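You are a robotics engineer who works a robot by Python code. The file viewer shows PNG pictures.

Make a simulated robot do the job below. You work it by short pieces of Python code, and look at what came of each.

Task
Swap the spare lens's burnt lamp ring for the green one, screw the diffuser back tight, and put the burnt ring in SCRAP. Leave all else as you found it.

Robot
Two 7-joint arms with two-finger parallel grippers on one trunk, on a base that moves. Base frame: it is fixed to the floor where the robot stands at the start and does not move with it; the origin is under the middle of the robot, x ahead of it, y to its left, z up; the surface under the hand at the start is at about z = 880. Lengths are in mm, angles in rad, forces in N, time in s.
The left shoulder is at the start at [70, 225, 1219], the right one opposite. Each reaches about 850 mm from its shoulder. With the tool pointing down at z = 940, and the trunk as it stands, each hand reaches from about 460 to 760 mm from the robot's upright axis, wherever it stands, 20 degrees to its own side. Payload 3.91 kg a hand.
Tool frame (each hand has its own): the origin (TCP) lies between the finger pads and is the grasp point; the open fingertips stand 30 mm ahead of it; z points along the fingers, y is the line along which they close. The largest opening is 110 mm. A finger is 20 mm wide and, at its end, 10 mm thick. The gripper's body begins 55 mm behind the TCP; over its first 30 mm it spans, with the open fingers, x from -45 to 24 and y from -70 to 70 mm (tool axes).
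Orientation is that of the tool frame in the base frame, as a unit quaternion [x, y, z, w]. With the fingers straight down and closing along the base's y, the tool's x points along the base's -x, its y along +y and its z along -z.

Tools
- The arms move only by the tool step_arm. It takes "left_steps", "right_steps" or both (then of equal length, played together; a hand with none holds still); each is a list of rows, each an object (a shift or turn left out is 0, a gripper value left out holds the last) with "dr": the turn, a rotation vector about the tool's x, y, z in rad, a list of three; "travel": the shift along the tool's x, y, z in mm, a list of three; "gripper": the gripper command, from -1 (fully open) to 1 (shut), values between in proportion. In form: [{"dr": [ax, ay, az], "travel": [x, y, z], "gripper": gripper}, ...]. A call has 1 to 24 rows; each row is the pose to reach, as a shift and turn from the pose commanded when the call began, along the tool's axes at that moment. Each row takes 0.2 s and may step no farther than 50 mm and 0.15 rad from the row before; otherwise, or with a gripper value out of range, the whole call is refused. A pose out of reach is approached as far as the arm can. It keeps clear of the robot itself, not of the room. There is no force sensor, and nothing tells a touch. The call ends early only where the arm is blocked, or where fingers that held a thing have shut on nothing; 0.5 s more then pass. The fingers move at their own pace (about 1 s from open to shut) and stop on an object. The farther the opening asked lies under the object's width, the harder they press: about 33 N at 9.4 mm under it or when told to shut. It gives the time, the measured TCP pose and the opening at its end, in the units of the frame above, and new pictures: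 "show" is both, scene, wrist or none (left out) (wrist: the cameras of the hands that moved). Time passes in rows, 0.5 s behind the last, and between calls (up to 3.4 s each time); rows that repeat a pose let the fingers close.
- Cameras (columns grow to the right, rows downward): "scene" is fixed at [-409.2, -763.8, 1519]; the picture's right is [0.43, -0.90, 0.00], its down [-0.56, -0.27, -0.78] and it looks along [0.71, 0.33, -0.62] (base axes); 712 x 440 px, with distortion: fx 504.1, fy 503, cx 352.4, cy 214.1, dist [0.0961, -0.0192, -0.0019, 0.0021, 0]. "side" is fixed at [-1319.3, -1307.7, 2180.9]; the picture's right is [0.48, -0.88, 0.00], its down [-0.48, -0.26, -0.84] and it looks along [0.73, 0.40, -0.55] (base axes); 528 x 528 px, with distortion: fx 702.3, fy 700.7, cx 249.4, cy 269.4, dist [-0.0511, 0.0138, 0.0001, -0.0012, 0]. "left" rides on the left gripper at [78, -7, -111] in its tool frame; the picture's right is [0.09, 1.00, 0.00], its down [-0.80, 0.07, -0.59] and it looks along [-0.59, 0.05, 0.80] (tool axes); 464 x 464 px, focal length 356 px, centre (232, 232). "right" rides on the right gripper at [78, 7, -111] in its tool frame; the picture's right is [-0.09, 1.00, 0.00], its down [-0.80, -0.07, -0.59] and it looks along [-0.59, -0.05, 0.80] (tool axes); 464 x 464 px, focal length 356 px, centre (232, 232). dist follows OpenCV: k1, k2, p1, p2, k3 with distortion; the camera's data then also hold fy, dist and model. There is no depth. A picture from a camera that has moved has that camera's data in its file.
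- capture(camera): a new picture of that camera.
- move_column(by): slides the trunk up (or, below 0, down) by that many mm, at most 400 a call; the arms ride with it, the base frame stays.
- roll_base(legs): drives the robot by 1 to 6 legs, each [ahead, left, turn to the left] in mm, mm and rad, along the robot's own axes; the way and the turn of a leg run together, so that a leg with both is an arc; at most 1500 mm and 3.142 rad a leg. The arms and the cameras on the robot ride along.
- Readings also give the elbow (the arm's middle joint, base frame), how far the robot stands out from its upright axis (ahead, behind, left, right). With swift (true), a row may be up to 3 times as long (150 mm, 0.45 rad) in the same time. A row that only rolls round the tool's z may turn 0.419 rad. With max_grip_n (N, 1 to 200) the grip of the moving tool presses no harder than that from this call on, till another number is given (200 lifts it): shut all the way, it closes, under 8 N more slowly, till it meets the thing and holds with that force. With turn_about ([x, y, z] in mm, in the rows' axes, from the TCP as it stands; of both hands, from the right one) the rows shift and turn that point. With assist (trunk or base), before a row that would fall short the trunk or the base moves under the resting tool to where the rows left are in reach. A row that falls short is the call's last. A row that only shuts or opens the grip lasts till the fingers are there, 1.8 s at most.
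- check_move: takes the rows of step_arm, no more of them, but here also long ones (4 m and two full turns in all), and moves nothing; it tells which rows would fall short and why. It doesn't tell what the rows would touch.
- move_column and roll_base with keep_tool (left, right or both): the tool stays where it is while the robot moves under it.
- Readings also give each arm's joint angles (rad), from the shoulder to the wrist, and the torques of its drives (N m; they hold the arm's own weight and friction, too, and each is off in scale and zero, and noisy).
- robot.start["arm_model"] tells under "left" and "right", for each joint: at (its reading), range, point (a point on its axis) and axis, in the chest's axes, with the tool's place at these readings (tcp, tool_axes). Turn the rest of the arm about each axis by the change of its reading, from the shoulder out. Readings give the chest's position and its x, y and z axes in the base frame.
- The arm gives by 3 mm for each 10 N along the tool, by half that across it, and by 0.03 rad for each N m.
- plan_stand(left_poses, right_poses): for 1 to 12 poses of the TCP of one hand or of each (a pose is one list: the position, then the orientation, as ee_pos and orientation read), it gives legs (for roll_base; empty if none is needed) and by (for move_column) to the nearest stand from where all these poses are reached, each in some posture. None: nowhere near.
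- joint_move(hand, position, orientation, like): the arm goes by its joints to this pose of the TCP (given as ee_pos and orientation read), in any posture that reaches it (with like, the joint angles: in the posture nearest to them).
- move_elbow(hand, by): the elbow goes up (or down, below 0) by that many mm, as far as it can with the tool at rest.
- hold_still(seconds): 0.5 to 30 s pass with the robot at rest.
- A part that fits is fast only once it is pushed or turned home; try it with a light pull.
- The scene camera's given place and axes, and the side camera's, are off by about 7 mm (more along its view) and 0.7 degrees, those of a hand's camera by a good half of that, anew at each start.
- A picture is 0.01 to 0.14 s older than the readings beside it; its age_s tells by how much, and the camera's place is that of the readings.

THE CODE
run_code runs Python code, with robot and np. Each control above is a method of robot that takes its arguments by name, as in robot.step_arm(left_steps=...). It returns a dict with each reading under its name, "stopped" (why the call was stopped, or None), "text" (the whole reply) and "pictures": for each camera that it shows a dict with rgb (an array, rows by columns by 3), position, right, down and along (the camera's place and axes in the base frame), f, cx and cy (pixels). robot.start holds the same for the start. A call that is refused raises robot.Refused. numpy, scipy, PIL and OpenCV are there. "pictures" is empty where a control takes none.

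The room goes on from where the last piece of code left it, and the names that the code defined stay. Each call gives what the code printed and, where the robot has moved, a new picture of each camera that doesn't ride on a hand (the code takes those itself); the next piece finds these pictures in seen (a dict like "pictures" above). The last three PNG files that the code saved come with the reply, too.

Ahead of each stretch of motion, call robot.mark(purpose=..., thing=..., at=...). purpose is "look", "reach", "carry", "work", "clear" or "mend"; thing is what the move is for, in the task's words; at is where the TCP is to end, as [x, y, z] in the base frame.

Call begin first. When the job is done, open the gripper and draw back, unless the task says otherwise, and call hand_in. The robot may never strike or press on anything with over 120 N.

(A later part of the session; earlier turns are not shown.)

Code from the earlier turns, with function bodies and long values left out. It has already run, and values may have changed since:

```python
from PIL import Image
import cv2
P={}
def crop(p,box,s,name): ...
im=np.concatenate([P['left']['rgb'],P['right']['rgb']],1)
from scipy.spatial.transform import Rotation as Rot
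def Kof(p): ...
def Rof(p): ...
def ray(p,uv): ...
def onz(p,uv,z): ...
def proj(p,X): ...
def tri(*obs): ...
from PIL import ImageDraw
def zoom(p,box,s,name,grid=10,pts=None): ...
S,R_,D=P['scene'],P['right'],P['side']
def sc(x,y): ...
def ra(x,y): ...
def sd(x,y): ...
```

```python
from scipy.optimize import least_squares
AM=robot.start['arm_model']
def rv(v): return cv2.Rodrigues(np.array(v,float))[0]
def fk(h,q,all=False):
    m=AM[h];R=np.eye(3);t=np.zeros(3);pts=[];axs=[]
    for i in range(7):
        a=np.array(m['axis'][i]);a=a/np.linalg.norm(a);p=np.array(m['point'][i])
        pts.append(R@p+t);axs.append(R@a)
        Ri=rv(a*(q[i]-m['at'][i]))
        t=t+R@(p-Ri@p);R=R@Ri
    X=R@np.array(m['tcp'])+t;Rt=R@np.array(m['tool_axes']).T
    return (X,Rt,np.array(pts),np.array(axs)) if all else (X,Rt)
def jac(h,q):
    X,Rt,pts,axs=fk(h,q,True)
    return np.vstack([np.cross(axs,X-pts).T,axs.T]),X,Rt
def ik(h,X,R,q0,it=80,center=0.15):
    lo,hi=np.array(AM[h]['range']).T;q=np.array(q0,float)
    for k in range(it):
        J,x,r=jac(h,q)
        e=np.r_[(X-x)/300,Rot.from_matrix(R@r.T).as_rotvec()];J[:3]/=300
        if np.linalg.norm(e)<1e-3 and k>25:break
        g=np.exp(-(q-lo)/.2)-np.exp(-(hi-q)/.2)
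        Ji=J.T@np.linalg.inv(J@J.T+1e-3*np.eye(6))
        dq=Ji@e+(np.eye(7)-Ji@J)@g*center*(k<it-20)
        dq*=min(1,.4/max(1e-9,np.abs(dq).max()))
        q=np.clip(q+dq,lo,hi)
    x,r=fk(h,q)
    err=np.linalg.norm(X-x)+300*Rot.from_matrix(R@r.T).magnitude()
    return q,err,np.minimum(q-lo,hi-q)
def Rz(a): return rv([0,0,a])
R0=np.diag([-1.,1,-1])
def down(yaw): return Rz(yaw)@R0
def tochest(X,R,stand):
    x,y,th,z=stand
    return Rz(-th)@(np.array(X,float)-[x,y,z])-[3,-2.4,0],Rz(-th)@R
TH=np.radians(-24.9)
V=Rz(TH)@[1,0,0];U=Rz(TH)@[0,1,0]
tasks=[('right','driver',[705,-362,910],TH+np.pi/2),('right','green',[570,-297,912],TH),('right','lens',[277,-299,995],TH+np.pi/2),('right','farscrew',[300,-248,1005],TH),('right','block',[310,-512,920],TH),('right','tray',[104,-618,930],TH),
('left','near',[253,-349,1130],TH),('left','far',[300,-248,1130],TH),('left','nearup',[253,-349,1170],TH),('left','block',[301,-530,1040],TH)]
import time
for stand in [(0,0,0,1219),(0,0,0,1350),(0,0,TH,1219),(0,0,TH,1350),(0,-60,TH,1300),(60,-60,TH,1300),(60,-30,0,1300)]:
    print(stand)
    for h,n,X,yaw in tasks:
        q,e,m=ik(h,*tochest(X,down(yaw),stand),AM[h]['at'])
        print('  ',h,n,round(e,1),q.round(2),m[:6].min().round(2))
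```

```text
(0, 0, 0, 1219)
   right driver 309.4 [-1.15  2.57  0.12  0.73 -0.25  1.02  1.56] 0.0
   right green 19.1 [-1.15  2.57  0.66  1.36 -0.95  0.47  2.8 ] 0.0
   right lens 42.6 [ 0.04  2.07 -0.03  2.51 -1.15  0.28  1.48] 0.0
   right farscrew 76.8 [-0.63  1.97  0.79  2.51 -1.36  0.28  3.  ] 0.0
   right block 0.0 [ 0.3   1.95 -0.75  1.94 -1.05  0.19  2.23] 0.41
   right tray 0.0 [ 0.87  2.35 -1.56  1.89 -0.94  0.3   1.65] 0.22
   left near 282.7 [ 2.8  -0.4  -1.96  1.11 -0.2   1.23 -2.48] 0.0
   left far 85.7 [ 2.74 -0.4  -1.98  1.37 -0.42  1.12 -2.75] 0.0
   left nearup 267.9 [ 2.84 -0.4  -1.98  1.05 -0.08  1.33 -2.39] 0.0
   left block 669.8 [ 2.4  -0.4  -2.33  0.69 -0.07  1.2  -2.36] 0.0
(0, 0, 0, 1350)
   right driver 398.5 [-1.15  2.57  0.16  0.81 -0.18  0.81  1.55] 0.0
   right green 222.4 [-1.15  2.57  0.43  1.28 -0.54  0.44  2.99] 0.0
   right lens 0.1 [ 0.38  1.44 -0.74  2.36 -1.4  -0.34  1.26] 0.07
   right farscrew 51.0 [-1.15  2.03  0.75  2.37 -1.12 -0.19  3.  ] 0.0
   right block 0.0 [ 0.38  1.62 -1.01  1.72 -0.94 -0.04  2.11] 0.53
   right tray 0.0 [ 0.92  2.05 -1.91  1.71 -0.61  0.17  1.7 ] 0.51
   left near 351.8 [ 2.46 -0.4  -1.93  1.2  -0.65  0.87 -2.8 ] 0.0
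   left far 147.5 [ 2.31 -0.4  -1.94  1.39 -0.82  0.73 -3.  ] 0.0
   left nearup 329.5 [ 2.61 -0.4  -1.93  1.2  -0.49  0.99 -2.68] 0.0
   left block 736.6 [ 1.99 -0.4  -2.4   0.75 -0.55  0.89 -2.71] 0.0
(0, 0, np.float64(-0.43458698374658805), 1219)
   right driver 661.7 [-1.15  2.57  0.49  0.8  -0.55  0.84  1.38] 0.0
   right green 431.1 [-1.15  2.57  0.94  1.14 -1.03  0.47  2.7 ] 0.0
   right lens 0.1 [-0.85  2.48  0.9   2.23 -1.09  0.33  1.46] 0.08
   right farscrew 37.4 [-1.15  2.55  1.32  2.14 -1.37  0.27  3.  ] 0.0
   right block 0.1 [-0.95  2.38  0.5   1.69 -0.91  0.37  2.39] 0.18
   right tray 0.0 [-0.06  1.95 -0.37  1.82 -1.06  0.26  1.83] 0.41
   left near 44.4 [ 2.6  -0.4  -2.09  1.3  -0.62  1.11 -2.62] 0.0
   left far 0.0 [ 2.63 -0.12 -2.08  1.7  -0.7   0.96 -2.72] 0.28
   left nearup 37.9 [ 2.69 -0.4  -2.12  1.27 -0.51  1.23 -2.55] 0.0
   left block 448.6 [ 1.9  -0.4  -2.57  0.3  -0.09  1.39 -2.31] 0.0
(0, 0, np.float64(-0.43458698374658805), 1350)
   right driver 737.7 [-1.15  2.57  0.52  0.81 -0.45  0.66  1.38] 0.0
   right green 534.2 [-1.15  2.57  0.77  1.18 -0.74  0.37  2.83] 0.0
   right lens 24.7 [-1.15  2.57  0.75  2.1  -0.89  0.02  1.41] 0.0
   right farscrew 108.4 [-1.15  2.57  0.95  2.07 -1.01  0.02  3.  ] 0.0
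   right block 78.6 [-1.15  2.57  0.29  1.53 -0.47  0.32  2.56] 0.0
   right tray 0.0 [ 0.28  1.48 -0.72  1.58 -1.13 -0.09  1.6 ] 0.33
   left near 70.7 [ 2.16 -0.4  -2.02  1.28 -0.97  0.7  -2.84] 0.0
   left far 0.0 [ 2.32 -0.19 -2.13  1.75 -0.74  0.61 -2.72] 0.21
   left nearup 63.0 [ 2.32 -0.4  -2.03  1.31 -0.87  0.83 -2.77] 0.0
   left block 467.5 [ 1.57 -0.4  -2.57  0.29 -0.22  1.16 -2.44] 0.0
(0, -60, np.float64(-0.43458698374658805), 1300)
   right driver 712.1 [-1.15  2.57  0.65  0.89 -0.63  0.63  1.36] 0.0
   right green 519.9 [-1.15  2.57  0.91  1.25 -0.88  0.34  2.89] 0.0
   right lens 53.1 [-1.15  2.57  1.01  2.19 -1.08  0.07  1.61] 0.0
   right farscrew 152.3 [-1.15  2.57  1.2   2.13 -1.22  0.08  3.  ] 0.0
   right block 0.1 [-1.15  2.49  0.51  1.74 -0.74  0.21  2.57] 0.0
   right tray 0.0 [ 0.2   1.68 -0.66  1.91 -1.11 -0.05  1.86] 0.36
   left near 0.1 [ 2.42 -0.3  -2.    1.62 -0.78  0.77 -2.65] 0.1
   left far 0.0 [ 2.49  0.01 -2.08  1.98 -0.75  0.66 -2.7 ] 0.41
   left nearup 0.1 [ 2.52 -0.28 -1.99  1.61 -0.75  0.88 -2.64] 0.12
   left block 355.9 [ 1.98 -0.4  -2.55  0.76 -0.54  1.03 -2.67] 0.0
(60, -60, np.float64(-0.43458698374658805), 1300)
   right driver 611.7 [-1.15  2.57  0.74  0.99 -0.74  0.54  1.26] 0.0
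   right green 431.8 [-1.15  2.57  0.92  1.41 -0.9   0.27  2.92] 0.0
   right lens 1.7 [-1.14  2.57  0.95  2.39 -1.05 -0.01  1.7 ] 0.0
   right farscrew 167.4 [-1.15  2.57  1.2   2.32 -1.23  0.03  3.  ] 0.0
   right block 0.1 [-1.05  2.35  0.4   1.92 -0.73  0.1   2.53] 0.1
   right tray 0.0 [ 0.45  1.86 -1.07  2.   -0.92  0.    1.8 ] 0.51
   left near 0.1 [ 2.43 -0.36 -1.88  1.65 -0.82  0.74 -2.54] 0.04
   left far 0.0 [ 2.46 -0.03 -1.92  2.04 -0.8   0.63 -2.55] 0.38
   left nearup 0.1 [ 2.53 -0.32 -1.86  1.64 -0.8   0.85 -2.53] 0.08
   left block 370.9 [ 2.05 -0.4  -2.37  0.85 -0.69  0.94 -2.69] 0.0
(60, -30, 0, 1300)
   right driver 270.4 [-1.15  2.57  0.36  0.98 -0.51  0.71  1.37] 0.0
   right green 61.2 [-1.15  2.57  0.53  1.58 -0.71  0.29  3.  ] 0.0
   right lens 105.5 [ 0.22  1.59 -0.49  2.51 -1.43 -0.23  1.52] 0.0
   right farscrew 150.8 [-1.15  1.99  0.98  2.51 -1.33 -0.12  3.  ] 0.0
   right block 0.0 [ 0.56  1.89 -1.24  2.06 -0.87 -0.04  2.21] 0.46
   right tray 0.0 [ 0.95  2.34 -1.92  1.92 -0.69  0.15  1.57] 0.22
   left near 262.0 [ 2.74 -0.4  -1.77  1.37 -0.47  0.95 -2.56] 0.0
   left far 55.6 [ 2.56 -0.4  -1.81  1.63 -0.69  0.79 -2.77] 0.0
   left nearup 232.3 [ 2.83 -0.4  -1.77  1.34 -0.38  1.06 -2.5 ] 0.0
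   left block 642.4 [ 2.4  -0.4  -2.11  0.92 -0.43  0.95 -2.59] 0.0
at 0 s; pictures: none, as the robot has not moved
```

```python
def ikm(h,X,R,seeds=None):
    best=None
    for s in (seeds or [[1.3,.7,-1.5,1.5,-.7,.2,1.5],[1.3,.7,-1.5,1.5,-.7,.2,-1.5],[2.3,.3,-2,1.6,-.7,.7,0]]):
        q,e,m=ik(h,X,R,s,it=60)
        sc_=e-10*min(m[:6].min(),.4)
        if best is None or sc_<best[0]: best=(sc_,q,e,m)
    return best[1:]
t=time.time()
for stand in [(0,0,0,1219),(0,0,TH,1219),(-40,-90,TH,1219),(-70,-150,TH,1219),(-70,-150,TH,1320),(0,0,-.8,1219),(0,0,-.8,1320),(60,60,-.8,1250),(80,20,-.8,1219)]:
    print(np.round(stand,2))
    for h,n,X,yaw in tasks:
        q,e,m=ikm(h,*tochest(X,down(yaw),stand))
        print('  ',h,n,round(e,1),q.round(2),m[:6].min().round(2))
print(time.time()-t)
```

```text
[   0    0    0 1219]
   right driver 0.4 [ 1.25  0.21  0.07  0.24 -0.09 -1.5  -1.27] 0.21
   right green 0.0 [ 1.73  0.69 -2.01  1.26 -1.28  0.22  2.58] 0.18
   right lens 108.0 [ 2.44  1.52 -2.24  2.51 -1.47  0.19  1.44] 0.0
   right farscrew 14.8 [ 2.47  1.18 -2.31  2.51 -1.39  0.27 -3.  ] 0.0
   right block 0.1 [ 0.98  1.8  -1.21  1.9  -1.32  0.05  2.14] 0.15
   right tray 0.0 [ 0.92  2.35 -1.56  1.88 -0.98  0.28  1.63] 0.22
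   left near 282.7 [ 2.8  -0.4  -1.96  1.11 -0.21  1.23 -2.48] 0.0
   left far 85.5 [ 2.74 -0.4  -1.98  1.37 -0.43  1.12 -2.75] 0.0
   left nearup 267.9 [ 2.84 -0.4  -1.98  1.05 -0.1   1.33 -2.4 ] 0.0
   left block 669.8 [ 2.4  -0.4  -2.33  0.69 -0.08  1.2  -2.37] 0.0
[   0.      0.     -0.43 1219.  ]
   right driver 111.2 [ 1.38 -0.3  -0.05  0.03  0.01 -1.4  -1.32] 0.0
   right green 0.4 [ 1.65 -0.27 -2.49  0.49 -1.08  0.85  2.52] 0.07
   right lens 0.0 [ 2.23  0.69 -2.17  2.22 -1.16  0.31  1.44] 0.29
   right farscrew 0.1 [ 2.53  0.29 -2.43  2.2  -0.68  0.48 -2.99] 0.14
   right block 0.0 [ 1.83  0.97 -2.05  1.61 -1.3   0.14  2.2 ] 0.17
   right tray 0.1 [ 1.22  1.64 -1.33  1.74 -1.46  0.01  1.68] 0.0
   left near 44.0 [ 2.59 -0.4  -2.08  1.3  -0.65  1.11 -2.64] 0.0
   left far 0.0 [ 2.58 -0.11 -2.03  1.69 -0.82  0.93 -2.78] 0.29
   left nearup 38.0 [ 2.68 -0.4  -2.11  1.26 -0.55  1.22 -2.58] 0.0
   left block 425.2 [ 1.93 -0.4  -2.57  0.38 -0.1   1.35 -2.32] 0.0
[ -40.    -90.     -0.43 1219.  ]
   right driver 134.1 [ 1.37 -0.4  -0.09  0.03  0.01 -1.4  -1.2 ] 0.0
   right green 165.0 [ 1.59 -0.4  -2.57  0.3  -0.57  1.2   3.  ] 0.0
   right lens 0.0 [ 2.18  0.37 -2.06  2.1  -1.07  0.36  1.69] 0.39
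   right farscrew 0.0 [ 2.32  0.13 -2.14  2.01 -0.85  0.5  -2.86] 0.43
   right block 0.0 [ 1.83  0.77 -2.05  1.69 -1.25  0.15  2.48] 0.21
   right tray 13.3 [ 1.37  1.57 -1.46  2.02 -1.47 -0.04  2.01] 0.0
   left near 0.0 [ 2.58 -0.14 -2.02  1.65 -0.81  0.94 -2.77] 0.26
   left far 0.1 [ 2.64  0.17 -2.1   1.96 -0.85  0.86 -2.89] 0.32
   left nearup 0.0 [ 2.68 -0.14 -2.04  1.61 -0.77  1.06 -2.77] 0.26
   left block 257.1 [ 2.18 -0.4  -2.55  0.82 -0.38  1.18 -2.6 ] 0.0
[ -70.   -150.     -0.43 1219.  ]
   right driver 180.8 [ 1.12 -0.38 -0.22  0.43  0.   -1.57 -1.11] 0.02
   right green 197.9 [ 1.6  -0.4  -2.57  0.37 -0.28  1.12  3.  ] 0.0
   right lens 0.0 [ 2.14  0.15 -2.    1.95 -1.05  0.41  1.78] 0.41
   right farscrew 0.0 [ 2.28 -0.06 -2.08  1.83 -0.86  0.56 -2.8 ] 0.34
   right block 0.0 [ 1.81  0.6  -2.03  1.67 -1.23  0.17  2.63] 0.23
   right tray 1.1 [ 1.75  1.45 -1.86  2.15 -1.47 -0.04  2.27] 0.0
   left near 0.0 [ 2.61  0.05 -2.06  1.85 -0.83  0.89 -2.84] 0.36
   left far 0.1 [ 2.74  0.32 -2.24  2.09 -0.83  0.85 -3.  ] 0.23
   left nearup 0.0 [ 2.71  0.04 -2.09  1.8  -0.8   1.01 -2.85] 0.25
   left block 120.6 [ 2.23 -0.4  -2.42  1.   -0.61  1.07 -2.85] 0.0
[ -70.   -150.     -0.43 1320.  ]
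   right driver 199.1 [ 0.98 -0.36 -0.28  0.43  0.01 -1.45 -1.12] 0.04
   right green 252.3 [ 1.47 -0.35 -2.57  0.41 -0.12  0.95  3.  ] 0.0
   right lens 0.0 [ 1.86  0.11 -2.07  1.86 -1.05  0.15  1.71] 0.42
   right farscrew 0.0 [ 2.03 -0.14 -2.18  1.75 -0.83  0.33 -2.83] 0.26
   right block 0.0 [ 1.46  0.58 -1.87  1.5  -1.2  -0.06  2.49] 0.26
   right tray 0.0 [ 1.27  1.37 -1.69  2.   -1.21 -0.22  2.16] 0.26
   left near 0.0 [ 2.35  0.01 -2.08  1.89 -0.86  0.6  -2.82] 0.42
   left far 0.1 [ 2.45  0.31 -2.24  2.14 -0.85  0.53 -2.97] 0.33
   left nearup 0.0 [ 2.45  0.03 -2.06  1.89 -0.86  0.71 -2.82] 0.44
   left block 145.4 [ 1.76 -0.4  -2.15  0.68 -1.24  0.62  2.88] 0.0
[   0.     0.    -0.8 1219. ]
   right driver 312.5 [ 1.1  -0.37 -0.3   0.43  0.   -1.59 -1.28] 0.03
   right green 201.6 [ 1.64 -0.4  -2.57  0.43 -0.13  1.11  3.  ] 0.0
   right lens 0.0 [ 2.15  0.2  -2.06  1.89 -1.05  0.43  1.31] 0.42
   right farscrew 0.1 [ 2.02  0.1  -1.86  1.81 -1.23  0.38  2.92] 0.24
   right block 0.0 [ 1.8   0.29 -2.14  1.21 -1.17  0.38  2.15] 0.3
   right tray 0.0 [ 1.94  0.91 -2.22  1.52 -1.23  0.24  1.78] 0.23
   left near 0.0 [ 2.48 -0.04 -2.07  1.61 -0.99  0.89 -2.67] 0.36
   left far 0.0 [ 2.54  0.32 -2.05  1.98 -1.08  0.79 -2.71] 0.39
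   left nearup 0.0 [ 2.58 -0.06 -2.1   1.56 -0.97  1.02 -2.69] 0.34
   left block 145.3 [ 1.98 -0.4  -2.57  0.56 -0.46  1.3  -2.55] 0.0
[   0.     0.    -0.8 1320. ]
   right driver 328.8 [ 0.95 -0.35 -0.4   0.43  0.01 -1.48 -1.3 ] 0.05
   right green 260.5 [ 1.5  -0.36 -2.57  0.43 -0.03  0.95  3.  ] 0.0
   right lens 0.0 [ 1.87  0.16 -2.11  1.81 -1.03  0.18  1.25] 0.43
   right farscrew 0.1 [ 1.74  0.07 -1.92  1.73 -1.21  0.12  2.86] 0.25
   right block 0.0 [ 1.54  0.25 -2.08  1.03 -1.11  0.23  2.05] 0.36
   right tray 0.0 [ 1.64  0.88 -2.12  1.39 -1.08  0.13  1.74] 0.38
   left near 0.0 [ 2.23 -0.04 -2.06  1.66 -1.    0.61 -2.64] 0.36
   left far 0.0 [ 2.27  0.32 -2.06  2.04 -1.06  0.49 -2.66] 0.41
   left nearup 0.0 [ 2.33 -0.03 -2.05  1.65 -1.    0.72 -2.64] 0.37
   left block 166.6 [ 1.62 -0.4  -2.57  0.3  -0.95  1.08  3.  ] 0.0
[  60.    60.    -0.8 1250. ]
   right driver 201.6 [ 1.07 -0.37 -0.26  0.43  0.01 -1.54 -1.4 ] 0.03
   right green 207.6 [ 1.54 -0.4  -2.57  0.29 -0.35  1.2   3.  ] 0.0
   right lens 0.0 [ 2.09  0.45 -2.14  2.03 -1.08  0.29  1.15] 0.39
   right farscrew 0.0 [ 2.01  0.35 -1.97  2.   -1.18  0.28  2.84] 0.29
   right block 0.0 [ 1.74  0.46 -2.15  1.21 -1.15  0.31  1.98] 0.32
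   right tray 0.0 [ 1.83  0.99 -2.19  1.32 -1.21  0.24  1.53] 0.25
   left near 0.1 [ 2.38 -0.3  -2.06  1.34 -0.98  0.91 -2.62] 0.1
   left far 0.0 [ 2.41  0.08 -1.97  1.81 -1.04  0.74 -2.58] 0.43
   left nearup 0.1 [ 2.48 -0.31 -2.09  1.31 -0.94  1.04 -2.61] 0.09
   left block 231.4 [ 1.82 -0.4  -2.57  0.43  0.01  1.3  -2.07] 0.0
[  80.    20.    -0.8 1219. ]
   right driver 217.0 [ 1.32 -0.4  -0.17  0.07  0.   -1.41 -1.35] 0.0
   right green 119.5 [ 1.74 -0.4  -2.57  0.63 -0.85  0.92  2.67] 0.0
   right lens 0.0 [ 2.2   0.45 -2.09  2.18 -1.07  0.35  1.3 ] 0.34
   right farscrew 0.1 [ 2.06  0.34 -1.86  2.13 -1.22  0.33  2.98] 0.24
   right block 0.0 [ 1.86  0.56 -2.16  1.49 -1.16  0.28  2.12] 0.31
   right tray 0.0 [ 1.99  1.14 -2.23  1.57 -1.3   0.17  1.6 ] 0.17
   left near 0.0 [ 2.47 -0.2  -1.94  1.51 -1.02  0.91 -2.54] 0.2
   left far 0.0 [ 2.5   0.17 -1.87  1.95 -1.07  0.8  -2.5 ] 0.4
   left nearup 0.1 [ 2.57 -0.21 -1.97  1.46 -1.    1.04 -2.57] 0.19
   left block 230.4 [ 2.02 -0.4  -2.57  0.57 -0.36  1.29 -2.34] 0.0
3.5586998462677
at 0 s; pictures: none, as the robot has not moved
```

```python
def gam(p,g=.55): return (255*(p['rgb']/255.)**g).astype(np.uint8)
zoom(gam(P['scene']),(0,0,440,440),3,'a.png',grid=20)
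zoom(gam(P['side']),(0,50,400,528),3,'b.png',grid=20)
```

```text
at 0 s; pictures: a.png, b.png
```

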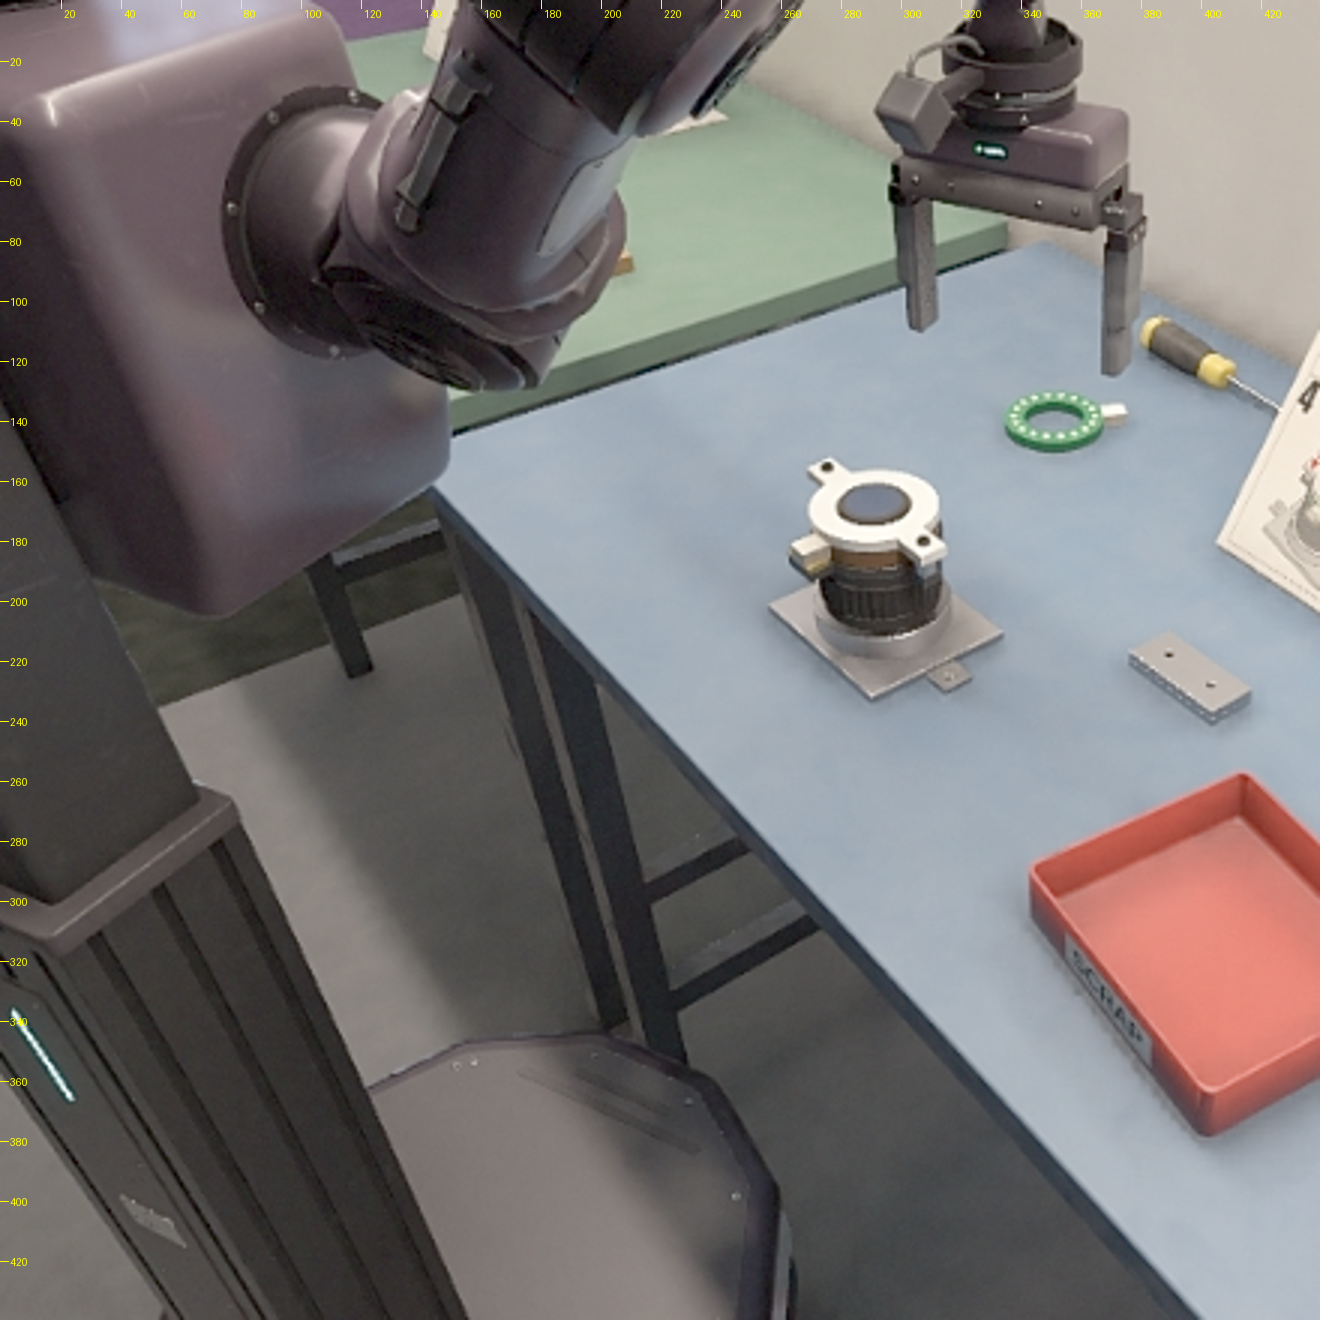

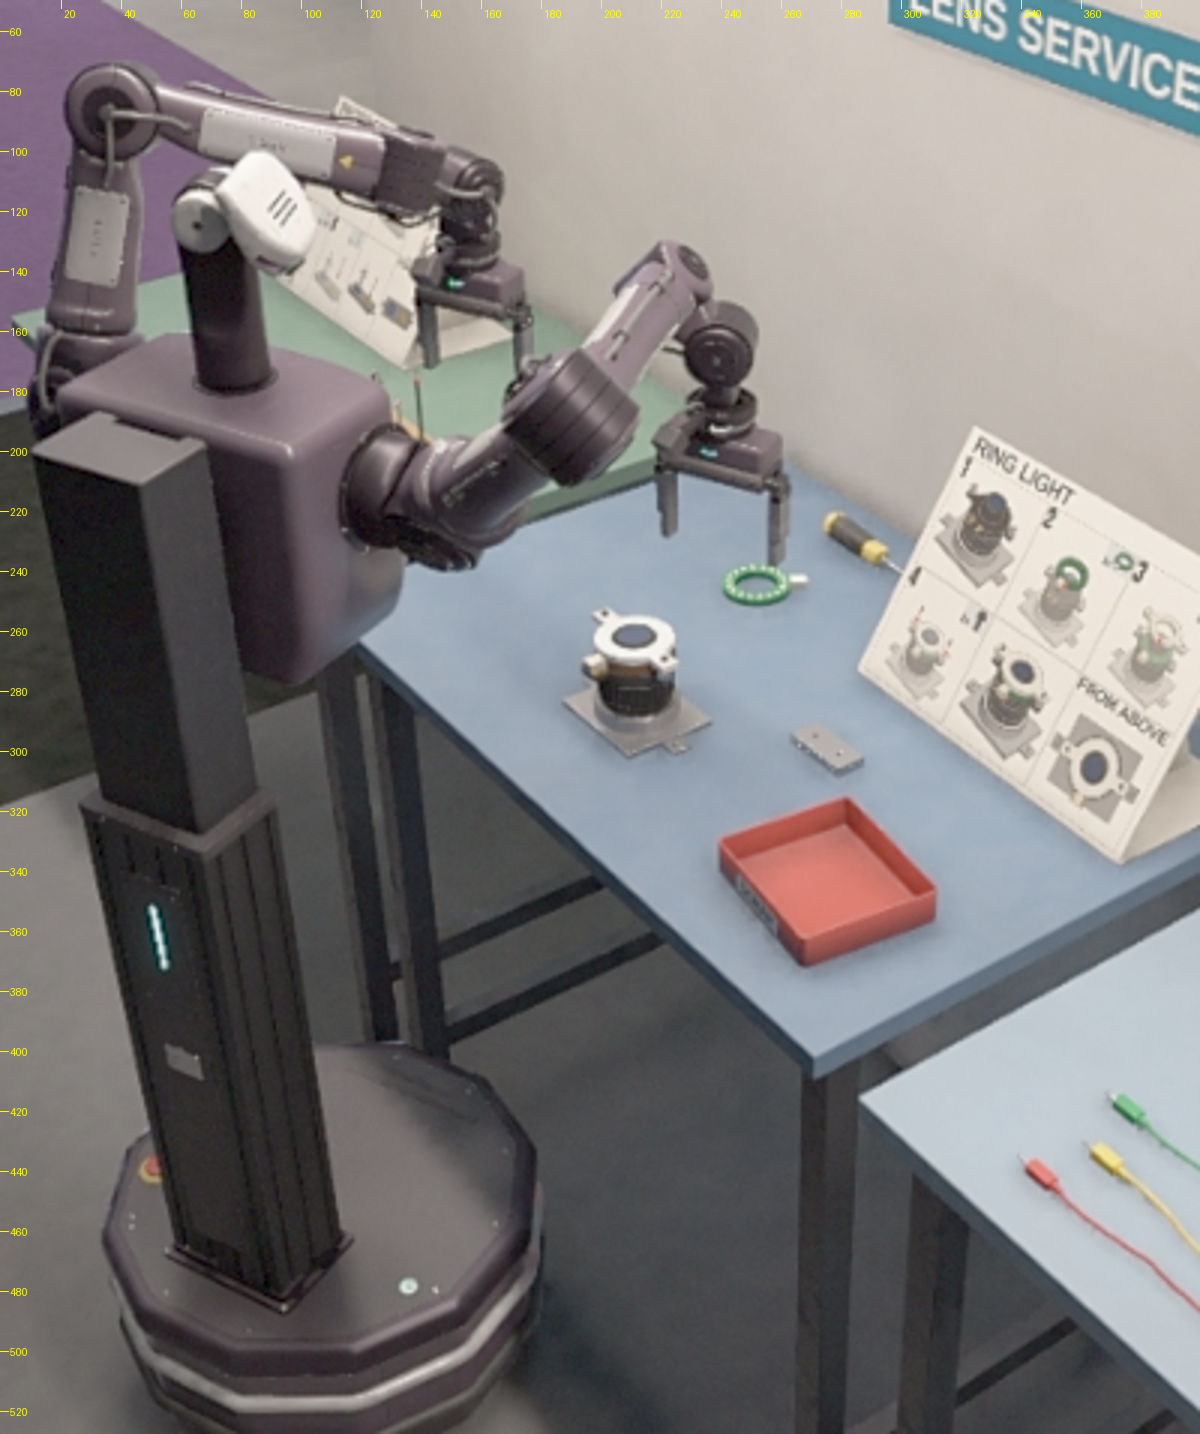

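```python
def uv_(X): return np.array([np.dot(X,U),np.dot(X,V),X[2]])
def W(u,v,z): return u*U+v*V+np.array([0,0,z])
zoom(gam(P['scene']),(440,220,712,440),4,'a.png',grid=20)
zoom(gam(P['side']),(60,0,260,160),5,'b.png',grid=20)
T2=[('right','green',[570,-297,915]),('right','lens',[277,-299,995]),('right','near',[253,-349,1040]),('right','block',[310,-512,920]),('right','tray',[115,-610,930]),
('left','near',[253,-349,1130]),('left','far',[300,-248,1130]),('left','nearup',[253,-349,1170])]
def ikfree(h,X,stand):
    best=None
    for yaw in [0,2,-2]:
        Xc,Rc=tochest(X,down(yaw),stand)
        q,e,m=ik(h,Xc,Rc,[2,.4,-2,1.6,-.9,.4,0],it=50)
        s=m[:6].min()-e/50
        if best is None or s>best[0]:best=(s,q)
        if e<.5 and m[6]>.5:break
    return best
res=[]
for u in [-40,-90,-140,-190]:
  for v in [0,40,80]:
    for th in [TH+.3,TH+.15,TH,TH-.15]:
      for z in [1219,1290]:
        X=W(u,v,0);st=(X[0],X[1],th,z)
        s=[ikfree(h,Y,st)[0] for h,n,Y in T2]
        res.append((min(s),u,v,round(th-TH,2),z,np.round(s,2)))
res.sort(key=lambda r:-r[0])
for r in res[:14]:print(r)
```

```text
(np.float64(0.12797991148248472), -190, 40, np.float64(0.3), 1290, array([0.15, 0.31, 0.13, 0.3 , 0.16, 0.26, 0.47, 0.29]))
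(np.float64(0.09008578919396044), -140, 0, np.float64(0.3), 1219, array([0.26, 0.24, 0.13, 0.16, 0.17, 0.09, 0.41, 0.09]))
(np.float64(0.07557737221378324), -90, 40, np.float64(0.15), 1290, array([0.24, 0.22, 0.08, 0.3 , 0.23, 0.08, 0.4 , 0.11]))
(np.float64(0.07015874311237827), -40, 40, np.float64(0.0), 1290, array([0.12, 0.26, 0.15, 0.32, 0.2 , 0.07, 0.4 , 0.1 ]))
(np.float64(0.06743508277129796), -90, 80, np.float64(0.0), 1290, array([0.1 , 0.22, 0.07, 0.32, 0.2 , 0.24, 0.3 , 0.28]))
(np.float64(0.06322712493282258), -140, 0, np.float64(0.3), 1290, array([0.1 , 0.3 , 0.16, 0.29, 0.25, 0.06, 0.38, 0.08]))
(np.float64(0.05637247569149022), -140, 40, np.float64(0.15), 1219, array([0.1 , 0.25, 0.13, 0.22, 0.06, 0.28, 0.41, 0.27]))
(np.float64(0.05106635711077193), -90, 40, np.float64(0.15), 1219, array([0.22, 0.15, 0.05, 0.18, 0.12, 0.13, 0.34, 0.15]))
(np.float64(0.04022149297963015), -140, 40, np.float64(0.15), 1290, array([0.04, 0.31, 0.16, 0.31, 0.21, 0.22, 0.41, 0.26]))
(np.float64(0.02876321959889743), -140, 80, np.float64(0.15), 1290, array([0.22, 0.21, 0.03, 0.3 , 0.19, 0.25, 0.29, 0.3 ]))
(np.float64(0.027909599973066558), -190, 40, np.float64(0.3), 1219, array([0.22, 0.26, 0.11, 0.19, 0.03, 0.3 , 0.42, 0.32]))
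(np.float64(0.025778845262845552), -90, 0, np.float64(0.15), 1219, array([0.07, 0.28, 0.19, 0.21, 0.03, 0.07, 0.34, 0.09]))
(np.float64(0.025710632214413033), -140, 40, np.float64(0.3), 1290, array([0.24, 0.19, 0.03, 0.28, 0.25, 0.11, 0.44, 0.14]))
(np.float64(0.023439022417439236), -190, 80, np.float64(0.3), 1290, array([0.23, 0.22, 0.02, 0.29, 0.06, 0.3 , 0.33, 0.33]))
at 0 s; pictures: a.png, b.png
```

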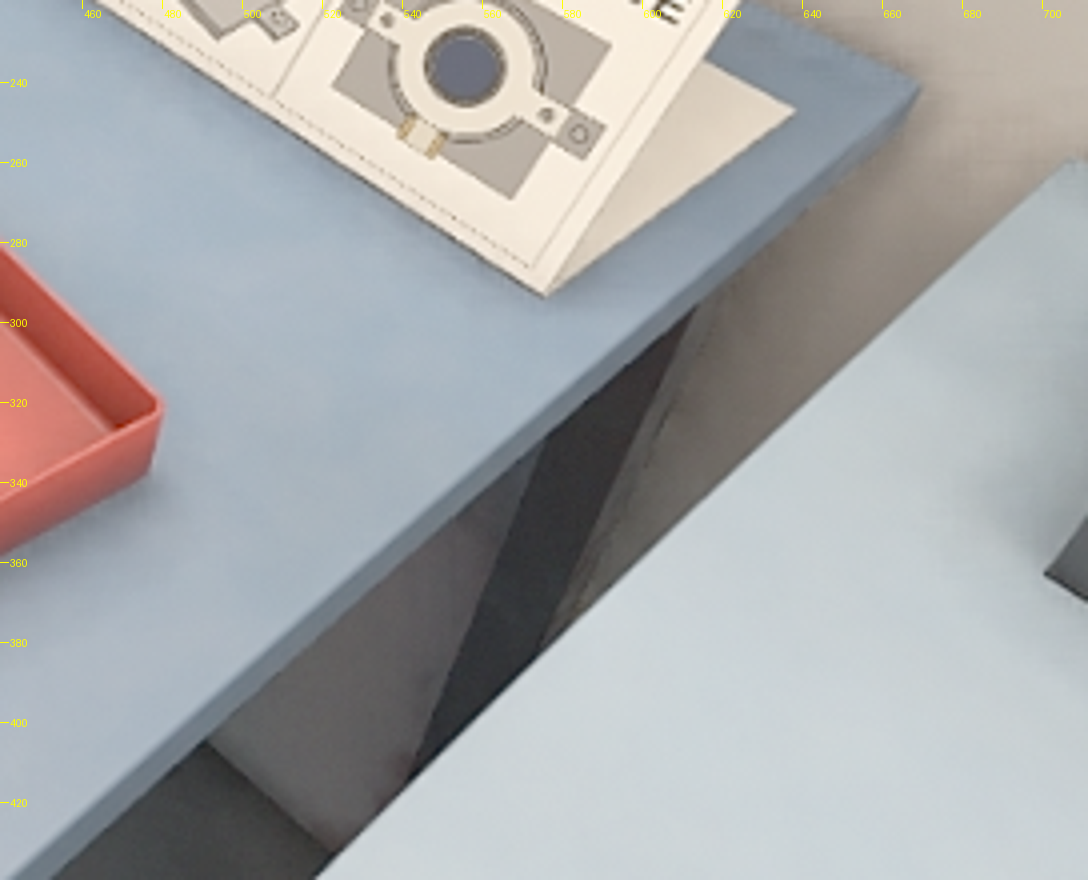

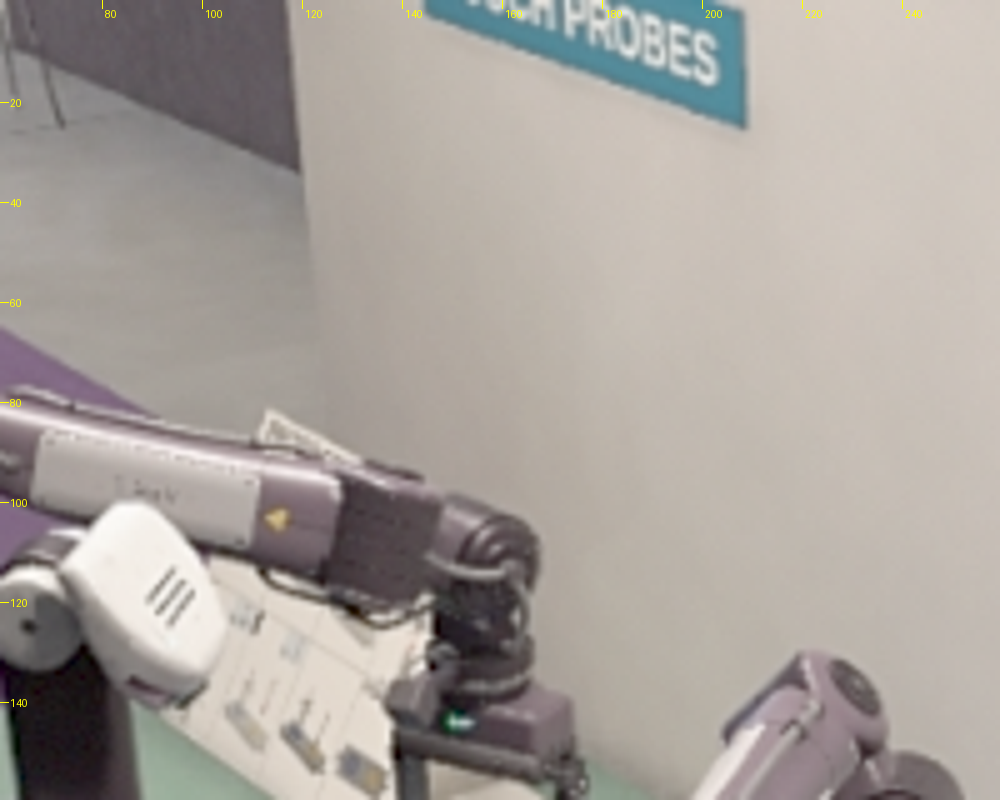

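```python
print('wall',uv_(onz(S,(491,405.3),0)),uv_(onz(S,(523,432),0)))
print('back edge',uv_(onz(S,(669.5,241),880)),uv_(onz(S,(348,80.5),880)))
print('drv',uv_(onz(S,(383,109),894)),uv_(onz(S,(408.5,124.7),894)),uv_(onz(S,(426.5,136),894)))
print('drv side',uv_(onz(D,sd(778,188),894)),uv_(onz(D,sd(918,289),894)),uv_(onz(D,sd(966,326),894)))
print('green',uv_(onz(S,(350.7,138),890)),uv_(onz(D,sd(577,351),890)))
print('hole1',uv_(onz(S,sc(897,769),890)),uv_(onz(D,sd(735,762),890)),uv_(onz(R_,(161.5,124),890)))
res=[]
for u in [-190,-240,-290,-340]:
  for v in [20,60,100]:
    for th in [TH+.3,TH+.43,TH+.6,TH+.75]:
      for z in [1290]:
        X=W(u,v,0);st=(X[0],X[1],th,z)
        s=[ikfree(h,Y,st)[0] for h,n,Y in T2]
        q,e,m=ikm('right',*tochest(W(-45,795,913),down(TH+np.pi/2),st))
        res.append((round(min(s),2),u,v,round(th-TH,2),z,np.round(s,2),round(e),q.round(2)))
res.sort(key=lambda r:-r[0])
for r in res[:24]:print(*r)
```

```text
wall [-452.221  874.05     0.   ] [-567.756  878.644    0.   ]
back edge [-684.993  857.539  880.   ] [252.559 861.702 880.   ]
drv [ 29.266 799.516 894.   ] [-75.653 791.112 894.   ] [-144.468  784.715  894.   ]
drv side [ 32.175 788.218 894.   ] [-78.106 781.651 894.   ] [-116.019  778.167  894.   ]
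green [-27.285 641.124 890.   ] [-25.073 629.402 890.   ]
hole1 [-315.402  501.332  890.   ] [-316.506  491.462  890.   ] [-312.743  493.935  890.   ]
0.08 -190 20 0.43 1290 [0.24 0.26 0.08 0.28 0.18 0.11 0.41 0.13] 70 [ 1.07 -0.05 -0.02  0.43  0.   -1.48 -1.09]
0.07 -190 60 0.3 1290 [0.23 0.27 0.07 0.29 0.11 0.28 0.4  0.31] 69 [ 1.05 -0.21 -0.11  0.43  0.01 -1.48 -1.06]
0.06 -240 20 0.6 1290 [0.24 0.25 0.06 0.26 0.07 0.08 0.34 0.1 ] 48 [ 1.28  0.08  0.02  0.03 -0.   -1.31 -1.05]
0.01 -290 20 0.6 1290 [0.04 0.36 0.19 0.3  0.01 0.2  0.44 0.22] 82 [ 1.07  0.01  0.01  0.43  0.   -1.48 -0.99]
0.0 -240 60 0.43 1290 [0.23 0.31 0.1  0.31 0.   0.3  0.44 0.34] 62 [ 1.06 -0.14 -0.07  0.43  0.   -1.48 -1.01]
-0.18 -290 20 0.75 1290 [ 0.35  0.28  0.07  0.25 -0.18  0.05  0.27  0.07] 44 [ 1.27  0.19  0.06  0.03 -0.   -1.3  -1.  ]
-0.31 -190 100 0.3 1290 [ 0.24  0.19 -0.31  0.28  0.02  0.31  0.26  0.35] 25 [ 1.26 -0.24 -0.07  0.03  0.   -1.3  -1.03]
-0.41 -190 60 0.43 1290 [ 0.25  0.17 -0.41  0.27  0.08  0.16  0.47  0.2 ] 27 [ 1.27 -0.08 -0.02  0.03  0.   -1.3  -1.07]
-0.52 -240 60 0.6 1290 [ 0.25  0.17 -0.52  0.25 -0.27  0.15  0.43  0.18] 13 [ 1.25  0.04  0.02  0.06  0.   -1.31 -1.02]
-0.73 -240 100 0.3 1290 [ 0.1   0.34  0.12  0.34 -0.73  0.38  0.19  0.41] 65 [ 1.04 -0.29 -0.16  0.43  0.01 -1.48 -0.97]
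-0.8 -190 20 0.6 1290 [ 0.27  0.12 -0.73  0.24  0.16 -0.8   0.23 -0.41] 33 [ 1.05  0.13  0.07  0.43 -0.   -1.48 -1.11]
-0.87 -340 20 0.75 1290 [ 0.04  0.35  0.21  0.28 -0.87  0.15  0.35  0.17] 71 [ 1.29  0.13  0.04  0.03 -0.   -1.31 -0.94]
-0.95 -240 20 0.75 1290 [ 0.36  0.13 -0.8   0.24  0.06 -0.95  0.18 -0.56] 26 [ 1.03  0.22  0.13  0.43 -0.   -1.48 -1.07]
-1.0 -240 20 0.43 1290 [-1.    0.38  0.2   0.29  0.1   0.25  0.48  0.27] 96 [ 1.07 -0.11 -0.05  0.43  0.   -1.48 -1.04]
-1.07 -190 20 0.3 1290 [-1.07  0.36  0.18  0.3   0.21  0.24  0.47  0.26] 106 [ 1.07 -0.19 -0.09  0.43  0.01 -1.48 -1.09]
-1.11 -240 60 0.3 1290 [-1.11  0.4   0.2   0.35  0.04  0.43  0.33  0.46] 93 [ 1.28 -0.3  -0.08  0.03  0.   -1.31 -1.01]
-1.18 -240 100 0.43 1290 [ 0.23  0.24  0.02  0.27 -1.18  0.35  0.29  0.39] 20 [ 1.26 -0.17 -0.05  0.03  0.   -1.3  -0.97]
-1.24 -290 60 0.6 1290 [ 0.22  0.33  0.11  0.29 -1.24  0.28  0.49  0.31] 41 [ 1.28 -0.02 -0.    0.03  0.   -1.3  -0.95]
-1.53 -290 60 0.75 1290 [ 0.36  0.21 -0.2   0.24 -1.53  0.14  0.37  0.17] 12 [ 1.1   0.14  0.07  0.33 -0.   -1.43 -0.97]
-1.57 -240 100 0.6 1290 [ 0.38  0.11 -1.57  0.17 -1.43  0.21  0.43  0.25] 0 [ 1.08  0.1  -0.06  0.37 -0.69 -1.41 -0.35]
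-1.69 -340 60 0.6 1290 [-1.24  0.38  0.27  0.33 -1.69  0.4   0.47  0.43] 80 [ 1.07 -0.08 -0.04  0.43  0.   -1.48 -0.9 ]
-1.71 -190 100 0.43 1290 [ 0.38  0.09 -1.71  0.24  0.    0.2   0.36  0.25] 0 [ 1.09 -0.05 -0.08  0.35 -0.36 -1.43 -0.7 ]
-1.86 -290 100 0.3 1290 [-1.86  0.39  0.28  0.37 -1.24  0.28  0.15  0.31] 96 [ 1.26 -0.39 -0.11  0.03  0.01 -1.31 -0.92]
-1.93 -290 100 0.43 1290 [ 0.12  0.4   0.18  0.33 -1.93  0.38  0.26  0.4 ] 61 [ 1.05 -0.22 -0.12  0.43  0.01 -1.48 -0.91]
at 0 s; pictures: none, as the robot has not moved
```

```python
from scipy.spatial.transform import Slerp
LOG=[];last=dict(robot.start)
def pose(r,h): return np.array(r[h+'_ee_pos'],float),Rot.from_quat(r[h+'_orientation']).as_matrix()
cmd={h:pose(last,h) for h in ['left','right']}
def g_of(w): return float(np.clip(1-2*w/110,-1,1))
def path(start,wps,step=38,astep=.125,blend=25,nmin=2):
    # rounded, eased path through waypoints [(X,R),...]
    Xs=np.array([start[0]]+[np.array(w[0],float) for w in wps]);Rs=[start[1]]
    for w in wps: Rs.append(Rs[-1] if w[1] is None else w[1])
    Rs=Rot.from_matrix(np.array(Rs))
    L=[max(np.linalg.norm(Xs[i+1]-Xs[i])/step,(Rs[i].inv()*Rs[i+1]).magnitude()/astep,1e-6) for i in range(len(wps))]
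    s=np.r_[0,np.cumsum(L)];T=s[-1];sl=Slerp(s,Rs)
    n=max(nmin,int(np.ceil(T))+1)
    w=np.ones(n)
    if n>=3: w[0]=.6;w[-1]=.45
    ts=np.cumsum(w)/w.sum()*T;out=[]
    for t in ts:
        t=min(t,T);b=min(blend/step,t,T-t);tt=np.clip(np.linspace(t-b,t+b,9),0,T)
        X=np.array([np.interp(tt,s,Xs[:,k]).mean() for k in range(3)])
        out.append((X,sl(tt).mean().as_matrix()))
    return out
def rows_of(h,ps,grip=None):
    X0,Rr=cmd[h];rows=[]
    for i,(X,R) in enumerate(ps):
        d={'travel':[float(a) for a in Rr.T@(X-X0)],'dr':[float(a) for a in Rot.from_matrix(Rr.T@R).as_rotvec()]}
        if grip is not None:
            g=grip[i] if hasattr(grip,'__len__') else grip
            if g is not None: d['gripper']=g_of(g)
        rows.append(d)
    return rows
def report(r,hs=('left','right')):
    for h in hs:
        X,R=pose(r,h)
        print(h,X,'dev',(X-cmd[h][0]).round(1),Rot.from_matrix(R@cmd[h][1].T).as_rotvec(),'open',r[h+'_opening'],'q',np.round(r[h+'_joint angles'],2))
    print('  t',r['clock'],'stopped',r['stopped'],'chest',r['chest position'])
def play(left=None,right=None,lg=None,rg=None,quiet=False,**kw):
    global last
    ps={h:list(p) for h,p in [('left',left),('right',right)] if p is not None};gs={'left':lg,'right':rg}
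    n=max(len(p) for p in ps.values())
    for h in ps:
        ps[h]+= [ps[h][-1]]*(n-len(ps[h]))
        g=gs[h]; gs[h]=(list(g)+[g[-1]]*(n-len(g))) if hasattr(g,'__len__') else [g]*n
    for a in range(0,n,24):
        r=robot.step_arm(**{h+'_steps':rows_of(h,ps[h][a:a+24],gs[h][a:a+24]) for h in ps},**kw)
        last=r
        for h in ps: cmd[h]=ps[h][a:a+24][-1]
        if r['stopped']:
            print(r['text']);report(r);raise RuntimeError('stopped')
    if not quiet: report(r,ps.keys())
    return r
def check(left=None,right=None):
    kw={}
    for h,p in [('left',left),('right',right)]:
        if p is not None:
            if len(p)>24: p=[p[int(i)] for i in np.linspace(0,len(p)-1,24)]
            kw[h+'_steps']=rows_of(h,p)
    r=robot.check_move(**kw);print(r['text'][:600]);return r
def snap(*cs):
    out=[]
    for c in cs:
        r=robot.capture(camera=c);p=r['pictures'][c];p['cam']=c
        p['read']={k:v for k,v in last.items() if k not in('pictures','text')};p['cmd']=dict(cmd);p['id']=len(LOG)
        LOG.append(p);out.append(p)
    print('ids',[(p['cam'],p['id']) for p in out])
    return out[0] if len(out)==1 else out
def mark(p,t,at): robot.mark(purpose=p,thing=t,at=[float(a) for a in at])
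def sim(h,ps,stand,q0):
    q=np.array(q0);worst=0
    for X,R in ps:
        q,e,m=ik(h,*tochest(X,R,stand),q,it=26,center=.1);worst=max(worst,e)
    print(h,'worst',round(worst,1),'end',round(e,1),q.round(2));return q
def Rtool(z,x):
    z=np.array(z,float);z/=np.linalg.norm(z);x=np.array(x,float);x=x-z*(x@z);x/=np.linalg.norm(x)
    return np.column_stack([x,np.cross(z,x),z])
snap('scene','side','left','right')
ZZ=np.array([0,0,1.])
dtip=-(U*1+V*.075);dtip/=np.linalg.norm(dtip)
Rp=Rtool(-ZZ*np.cos(.12)+np.cross(ZZ,dtip)*np.sin(.12),dtip);print(Rp)
Xp=W(-45,787,894)-19*Rp[:,2]
for st in [(5,-220,0,1219),(25,-225,0,1219),(45,-225,0,1219),(25,-225,0,1280)]:
    print(st)
    s0=(cmd['right'][0]+[st[0],st[1],st[3]-1219],cmd['right'][1])
    ps=path(s0,[(W(-150,600,1130),down(.8)),(Xp-110*Rp[:,2],Rp)])
    q=sim('right',ps,st,AM['right']['at'])
    q=sim('right',path(ps[-1],[(Xp,Rp)]),st,q)
    print(ik('right',*tochest(Xp,Rp,st),[1.6,.1,-2.3,.8,-1,.7,1.3]))
```

```text
ids [('scene', 0), ('side', 1), ('left', 2), ('right', 3)]
[[-0.488 -0.867  0.105]
 [-0.873  0.484 -0.058]
 [ 0.    -0.12  -0.993]]
(5, -220, 0, 1219)
right worst 308.3 end 308.3 [-1.15  2.57  1.05  0.96 -1.31  0.42  1.27]
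right worst 359.9 end 359.9 [-1.15  2.57  0.81  1.02 -0.97  0.45  1.45]
(array([ 1.623, -0.069, -2.409,  0.453, -1.114,  0.656,  1.209]), np.float64(0.24507517309577076), array([1.344, 0.333, 0.156, 0.418, 0.353, 1.351, 1.793]))
(25, -225, 0, 1219)
right worst 273.7 end 273.7 [-1.15  2.57  1.1   1.05 -1.34  0.37  1.31]
right worst 328.8 end 328.8 [-1.15  2.57  0.85  1.09 -1.    0.4   1.46]
(array([ 1.68 ,  0.052, -2.239,  0.693, -1.152,  0.46 ,  1.246]), np.float64(0.057991380974438456), array([1.287, 0.453, 0.326, 0.658, 0.314, 1.547, 1.756]))
(45, -225, 0, 1219)
right worst 235.1 end 235.1 [-1.15  2.57  1.13  1.13 -1.35  0.33  1.34]
right worst 294.0 end 294.0 [-1.15  2.57  0.88  1.17 -1.02  0.36  1.48]
(array([ 1.725,  0.144, -2.195,  0.893, -1.142,  0.376,  1.323]), np.float64(0.02846905690826363), array([1.242, 0.546, 0.371, 0.858, 0.324, 1.631, 1.679]))
(25, -225, 0, 1280)
right worst 288.8 end 288.8 [-1.15  2.57  0.97  1.11 -1.16  0.38  1.41]
right worst 377.6 end 377.6 [-1.15  2.57  0.75  1.12 -0.84  0.38  1.55]
(array([ 1.53 , -0.004, -2.248,  0.539, -1.092,  0.433,  1.211]), np.float64(0.09783627512181606), array([1.437, 0.398, 0.317, 0.504, 0.374, 1.574, 1.791]))
at 0 s; pictures: none, as the robot has not moved
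```

```python
st=(35,-225,0,1219)
def toworld(X,stand): return Rz(stand[2])@(X+[3,-2.4,0])+[stand[0],stand[1],stand[3]]
Xpre=W(-45,750,1060)
q1,e,m=ik('right',*tochest(Xpre,Rp,st),[1.9,.1,-2.3,.8,-1,.7,1.3]);print(q1,e)
q0=np.array(AM['right']['at'])
for t in np.linspace(0,1,9):
    X,R,pts,_=fk('right',q0+(q1-q0)*t,True)
    print(uv_(toworld(X,st)).round(),R[:,2].round(2),uv_(toworld(pts[5],st)).round(),uv_(toworld(pts[3],st)).round())
# hand-over poses in the chest frame
for a in [.6,.785]:
  for M in [(420,0,-100),(460,-20,-120),(400,-20,-130)]:
    zl=np.array([0,-np.sin(a),-np.cos(a)]);zr=np.array([0,np.cos(a),-np.sin(a)])
    Rr=Rtool(zr,zl);Rl=Rtool(zl,[-1,0,0]);M=np.array(M,float)
    print(a,M,ik('right',M-19*zr,Rr,[1.6,.6,-1.8,1.6,-1,0,1.3])[:2],ik('left',M-50*zl,Rl,[2.2,.4,-2,1.6,-.7,.3,-2.6])[:2])
```

```text
[ 2.092  0.138 -2.293  1.096 -1.215  0.628  1.417] 0.03648642063652955
[-450.  540. 1159.] [ 0. -0. -1.] [-450.  539. 1349.] [-598.  281. 1408.]
[-429.  576. 1126.] [ 0.11  0.32 -0.94] [-492.  583. 1305.] [-640.  317. 1334.]
[-382.  611. 1088.] [ 0.13  0.56 -0.82] [-488.  634. 1244.] [-648.  372. 1266.]
[-312.  637. 1053.] [ 0.06  0.7  -0.71] [-436.  683. 1189.] [-623.  437. 1219.]
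[-230.  649. 1026.] [-0.06  0.73 -0.68] [-352.  718. 1155.] [-571.  502. 1201.]
[-155.  653. 1006.] [-0.17  0.67 -0.73] [-256.  735. 1144.] [-502.  552. 1214.]
[-100.  663.  995.] [-0.2   0.5  -0.84] [-169.  738. 1155.] [-424.  578. 1252.]
[ -66.  695. 1005.] [-0.12  0.24 -0.96] [ -99.  735. 1188.] [-346.  573. 1304.]
[ -45.  750. 1060.] [ 0.1  -0.06 -0.99] [ -43.  727. 1249.] [-276.  537. 1358.]
0.6 [ 420.    0. -100.] (array([ 1.66 ,  1.016, -1.461,  2.107, -0.742,  0.478,  1.404]), np.float64(0.010568925568978028)) (array([ 2.591,  0.659, -2.291,  2.05 , -0.436,  0.728, -2.971]), np.float64(0.0789838848363972))
0.6 [ 460.  -20. -120.] (array([ 1.644,  0.992, -1.516,  1.962, -0.748,  0.54 ,  1.275]), np.float64(0.005198788922951985)) (array([ 2.523,  0.503, -2.37 ,  1.909, -0.287,  0.722, -2.946]), np.float64(0.06824798976141777))
0.6 [ 400.  -20. -130.] (array([ 1.611,  1.122, -1.5  ,  2.193, -0.71 ,  0.456,  1.341]), np.float64(0.016197996170096096)) (array([ 2.5  ,  0.655, -2.22 ,  2.123, -0.462,  0.601, -2.948]), np.float64(0.07033270070491689))
0.785 [ 420.    0. -100.] (array([ 1.809,  0.902, -1.505,  2.065, -0.913,  0.475,  1.454]), np.float64(0.008611853955455172)) (array([ 2.561,  0.793, -2.373,  2.106, -0.281,  0.672, -3.002]), np.float64(0.9673009158163943))
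0.785 [ 460.  -20. -120.] (array([ 1.789,  0.89 , -1.571,  1.93 , -0.912,  0.514,  1.311]), np.float64(0.005258037701553287)) (array([ 2.461,  0.641, -2.405,  1.961, -0.158,  0.661, -2.99 ]), np.float64(0.08629635059034764))
0.785 [ 400.  -20. -130.] (array([ 1.752,  1.008, -1.524,  2.167, -0.89 ,  0.433,  1.41 ]), np.float64(0.01408829201532065)) (array([ 2.482,  0.78 , -2.332,  2.18 , -0.285,  0.545, -3.002]), np.float64(0.3515713073119678))
at 0 s; pictures: none, as the robot has not moved
```

```python
Xpre=W(-70,730,1065)
q1,e,m=ik('right',*tochest(Xpre,Rp,st),[1.9,.1,-2.3,.8,-1,.7,1.3]);print(q1,e)
def sync(r,hs=('left','right')):
    global last
    last=r
    for h in hs: cmd[h]=pose(r,h)
    report(r);print(r['robot x, y, heading'])
mark('reach','screwdriver',Xp)
r=robot.joint_move(hand='right',position=[float(a) for a in Xpre-[35,-225,0]],orientation=[float(a) for a in Rot.from_matrix(Rp).as_quat()],like=[float(a) for a in q1])
sync(r);print(r['text'])
if not r['stopped'] and np.abs(np.array(r['right_joint angles'])-q1).max()<.7:
    r=robot.roll_base(legs=[[35,-225,0]]);sync(r)
    pr,pl=snap('right','left')
    zoom(pr,(0,0,464,300),3,'a.png',grid=20);zoom(pl,(0,0,464,300),3,'b.png',grid=20)
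```

```text
[ 2.165  0.249 -2.271  1.298 -1.203  0.575  1.485] 0.02405425285823131
left [ 373.3  -50.2 1215.4] dev [0. 0. 0.] [0. 0. 0.] open 109.9 q [ 2.85  0.02 -2.13  1.75 -0.71  1.17 -2.81]
right [ 596.8 -145.6 1064.2] dev [0. 0. 0.] [0. 0. 0.] open 110.0 q [ 2.15  0.27 -2.21  1.31 -1.26  0.53  1.46]
  t 5.1 stopped None chest [5.6, -0.5, 1219.2]
[0.3, 1.5, 0.002]
clock: 5.1
left_ee_pos: [373.3, -50.2, 1215.4]
left_orientation: [-0.001, 1.0, 0.001, 0.0]
left_opening: 109.9
left_joint angles: [2.852, 0.023, -2.126, 1.749, -0.707, 1.166, -2.813]
left_joint torques: [10.23, 4.44, 3.39, -6.62, 0.02, 0.25, -0.06]
left_elbow: [164.8, 216.2, 1504.0]
right_ee_pos: [596.8, -145.6, 1064.2]
right_orientation: [-0.507, 0.86, -0.052, 0.029]
right_opening: 110.0
right_joint angles: [2.15, 0.274, -2.213, 1.309, -1.258, 0.531, 1.464]
right_joint torques: [17.41, 0.17, 5.24, -6.23, 0.04, 0.01, 0.07]
right_elbow: [320.8, -290.6, 1371.2]
trunk travel left (down, up): [-714.0, 226.0]
robot x, y, heading: [0.3, 1.5, 0.002]
stands out: [663.0, 265.0, 291.0, 372.0]
chest position: [5.6, -0.5, 1219.2]
chest axes: [[1.0, 0.0, -0.0039], [0.0, 1.0, 0.0008], [0.0039, -0.0008, 1.0]]
left [ 407.7 -278.1 1216.8] dev [0. 0. 0.] [0. 0. 0.] open 109.9 q [ 2.85  0.02 -2.13  1.75 -0.71  1.17 -2.81]
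right [ 630.5 -374.4 1064.9] dev [0. 0. 0.] [0. 0. 0.] open 110.0 q [ 2.15  0.27 -2.21  1.31 -1.26  0.53  1.46]
  t 7.5 stopped None chest [40.2, -227.1, 1218.2]
[35.9, -226.3, -0.003]
ids [('right', 4), ('left', 5)]
at 7 s; pictures: scene, side, a.png, b.png
```

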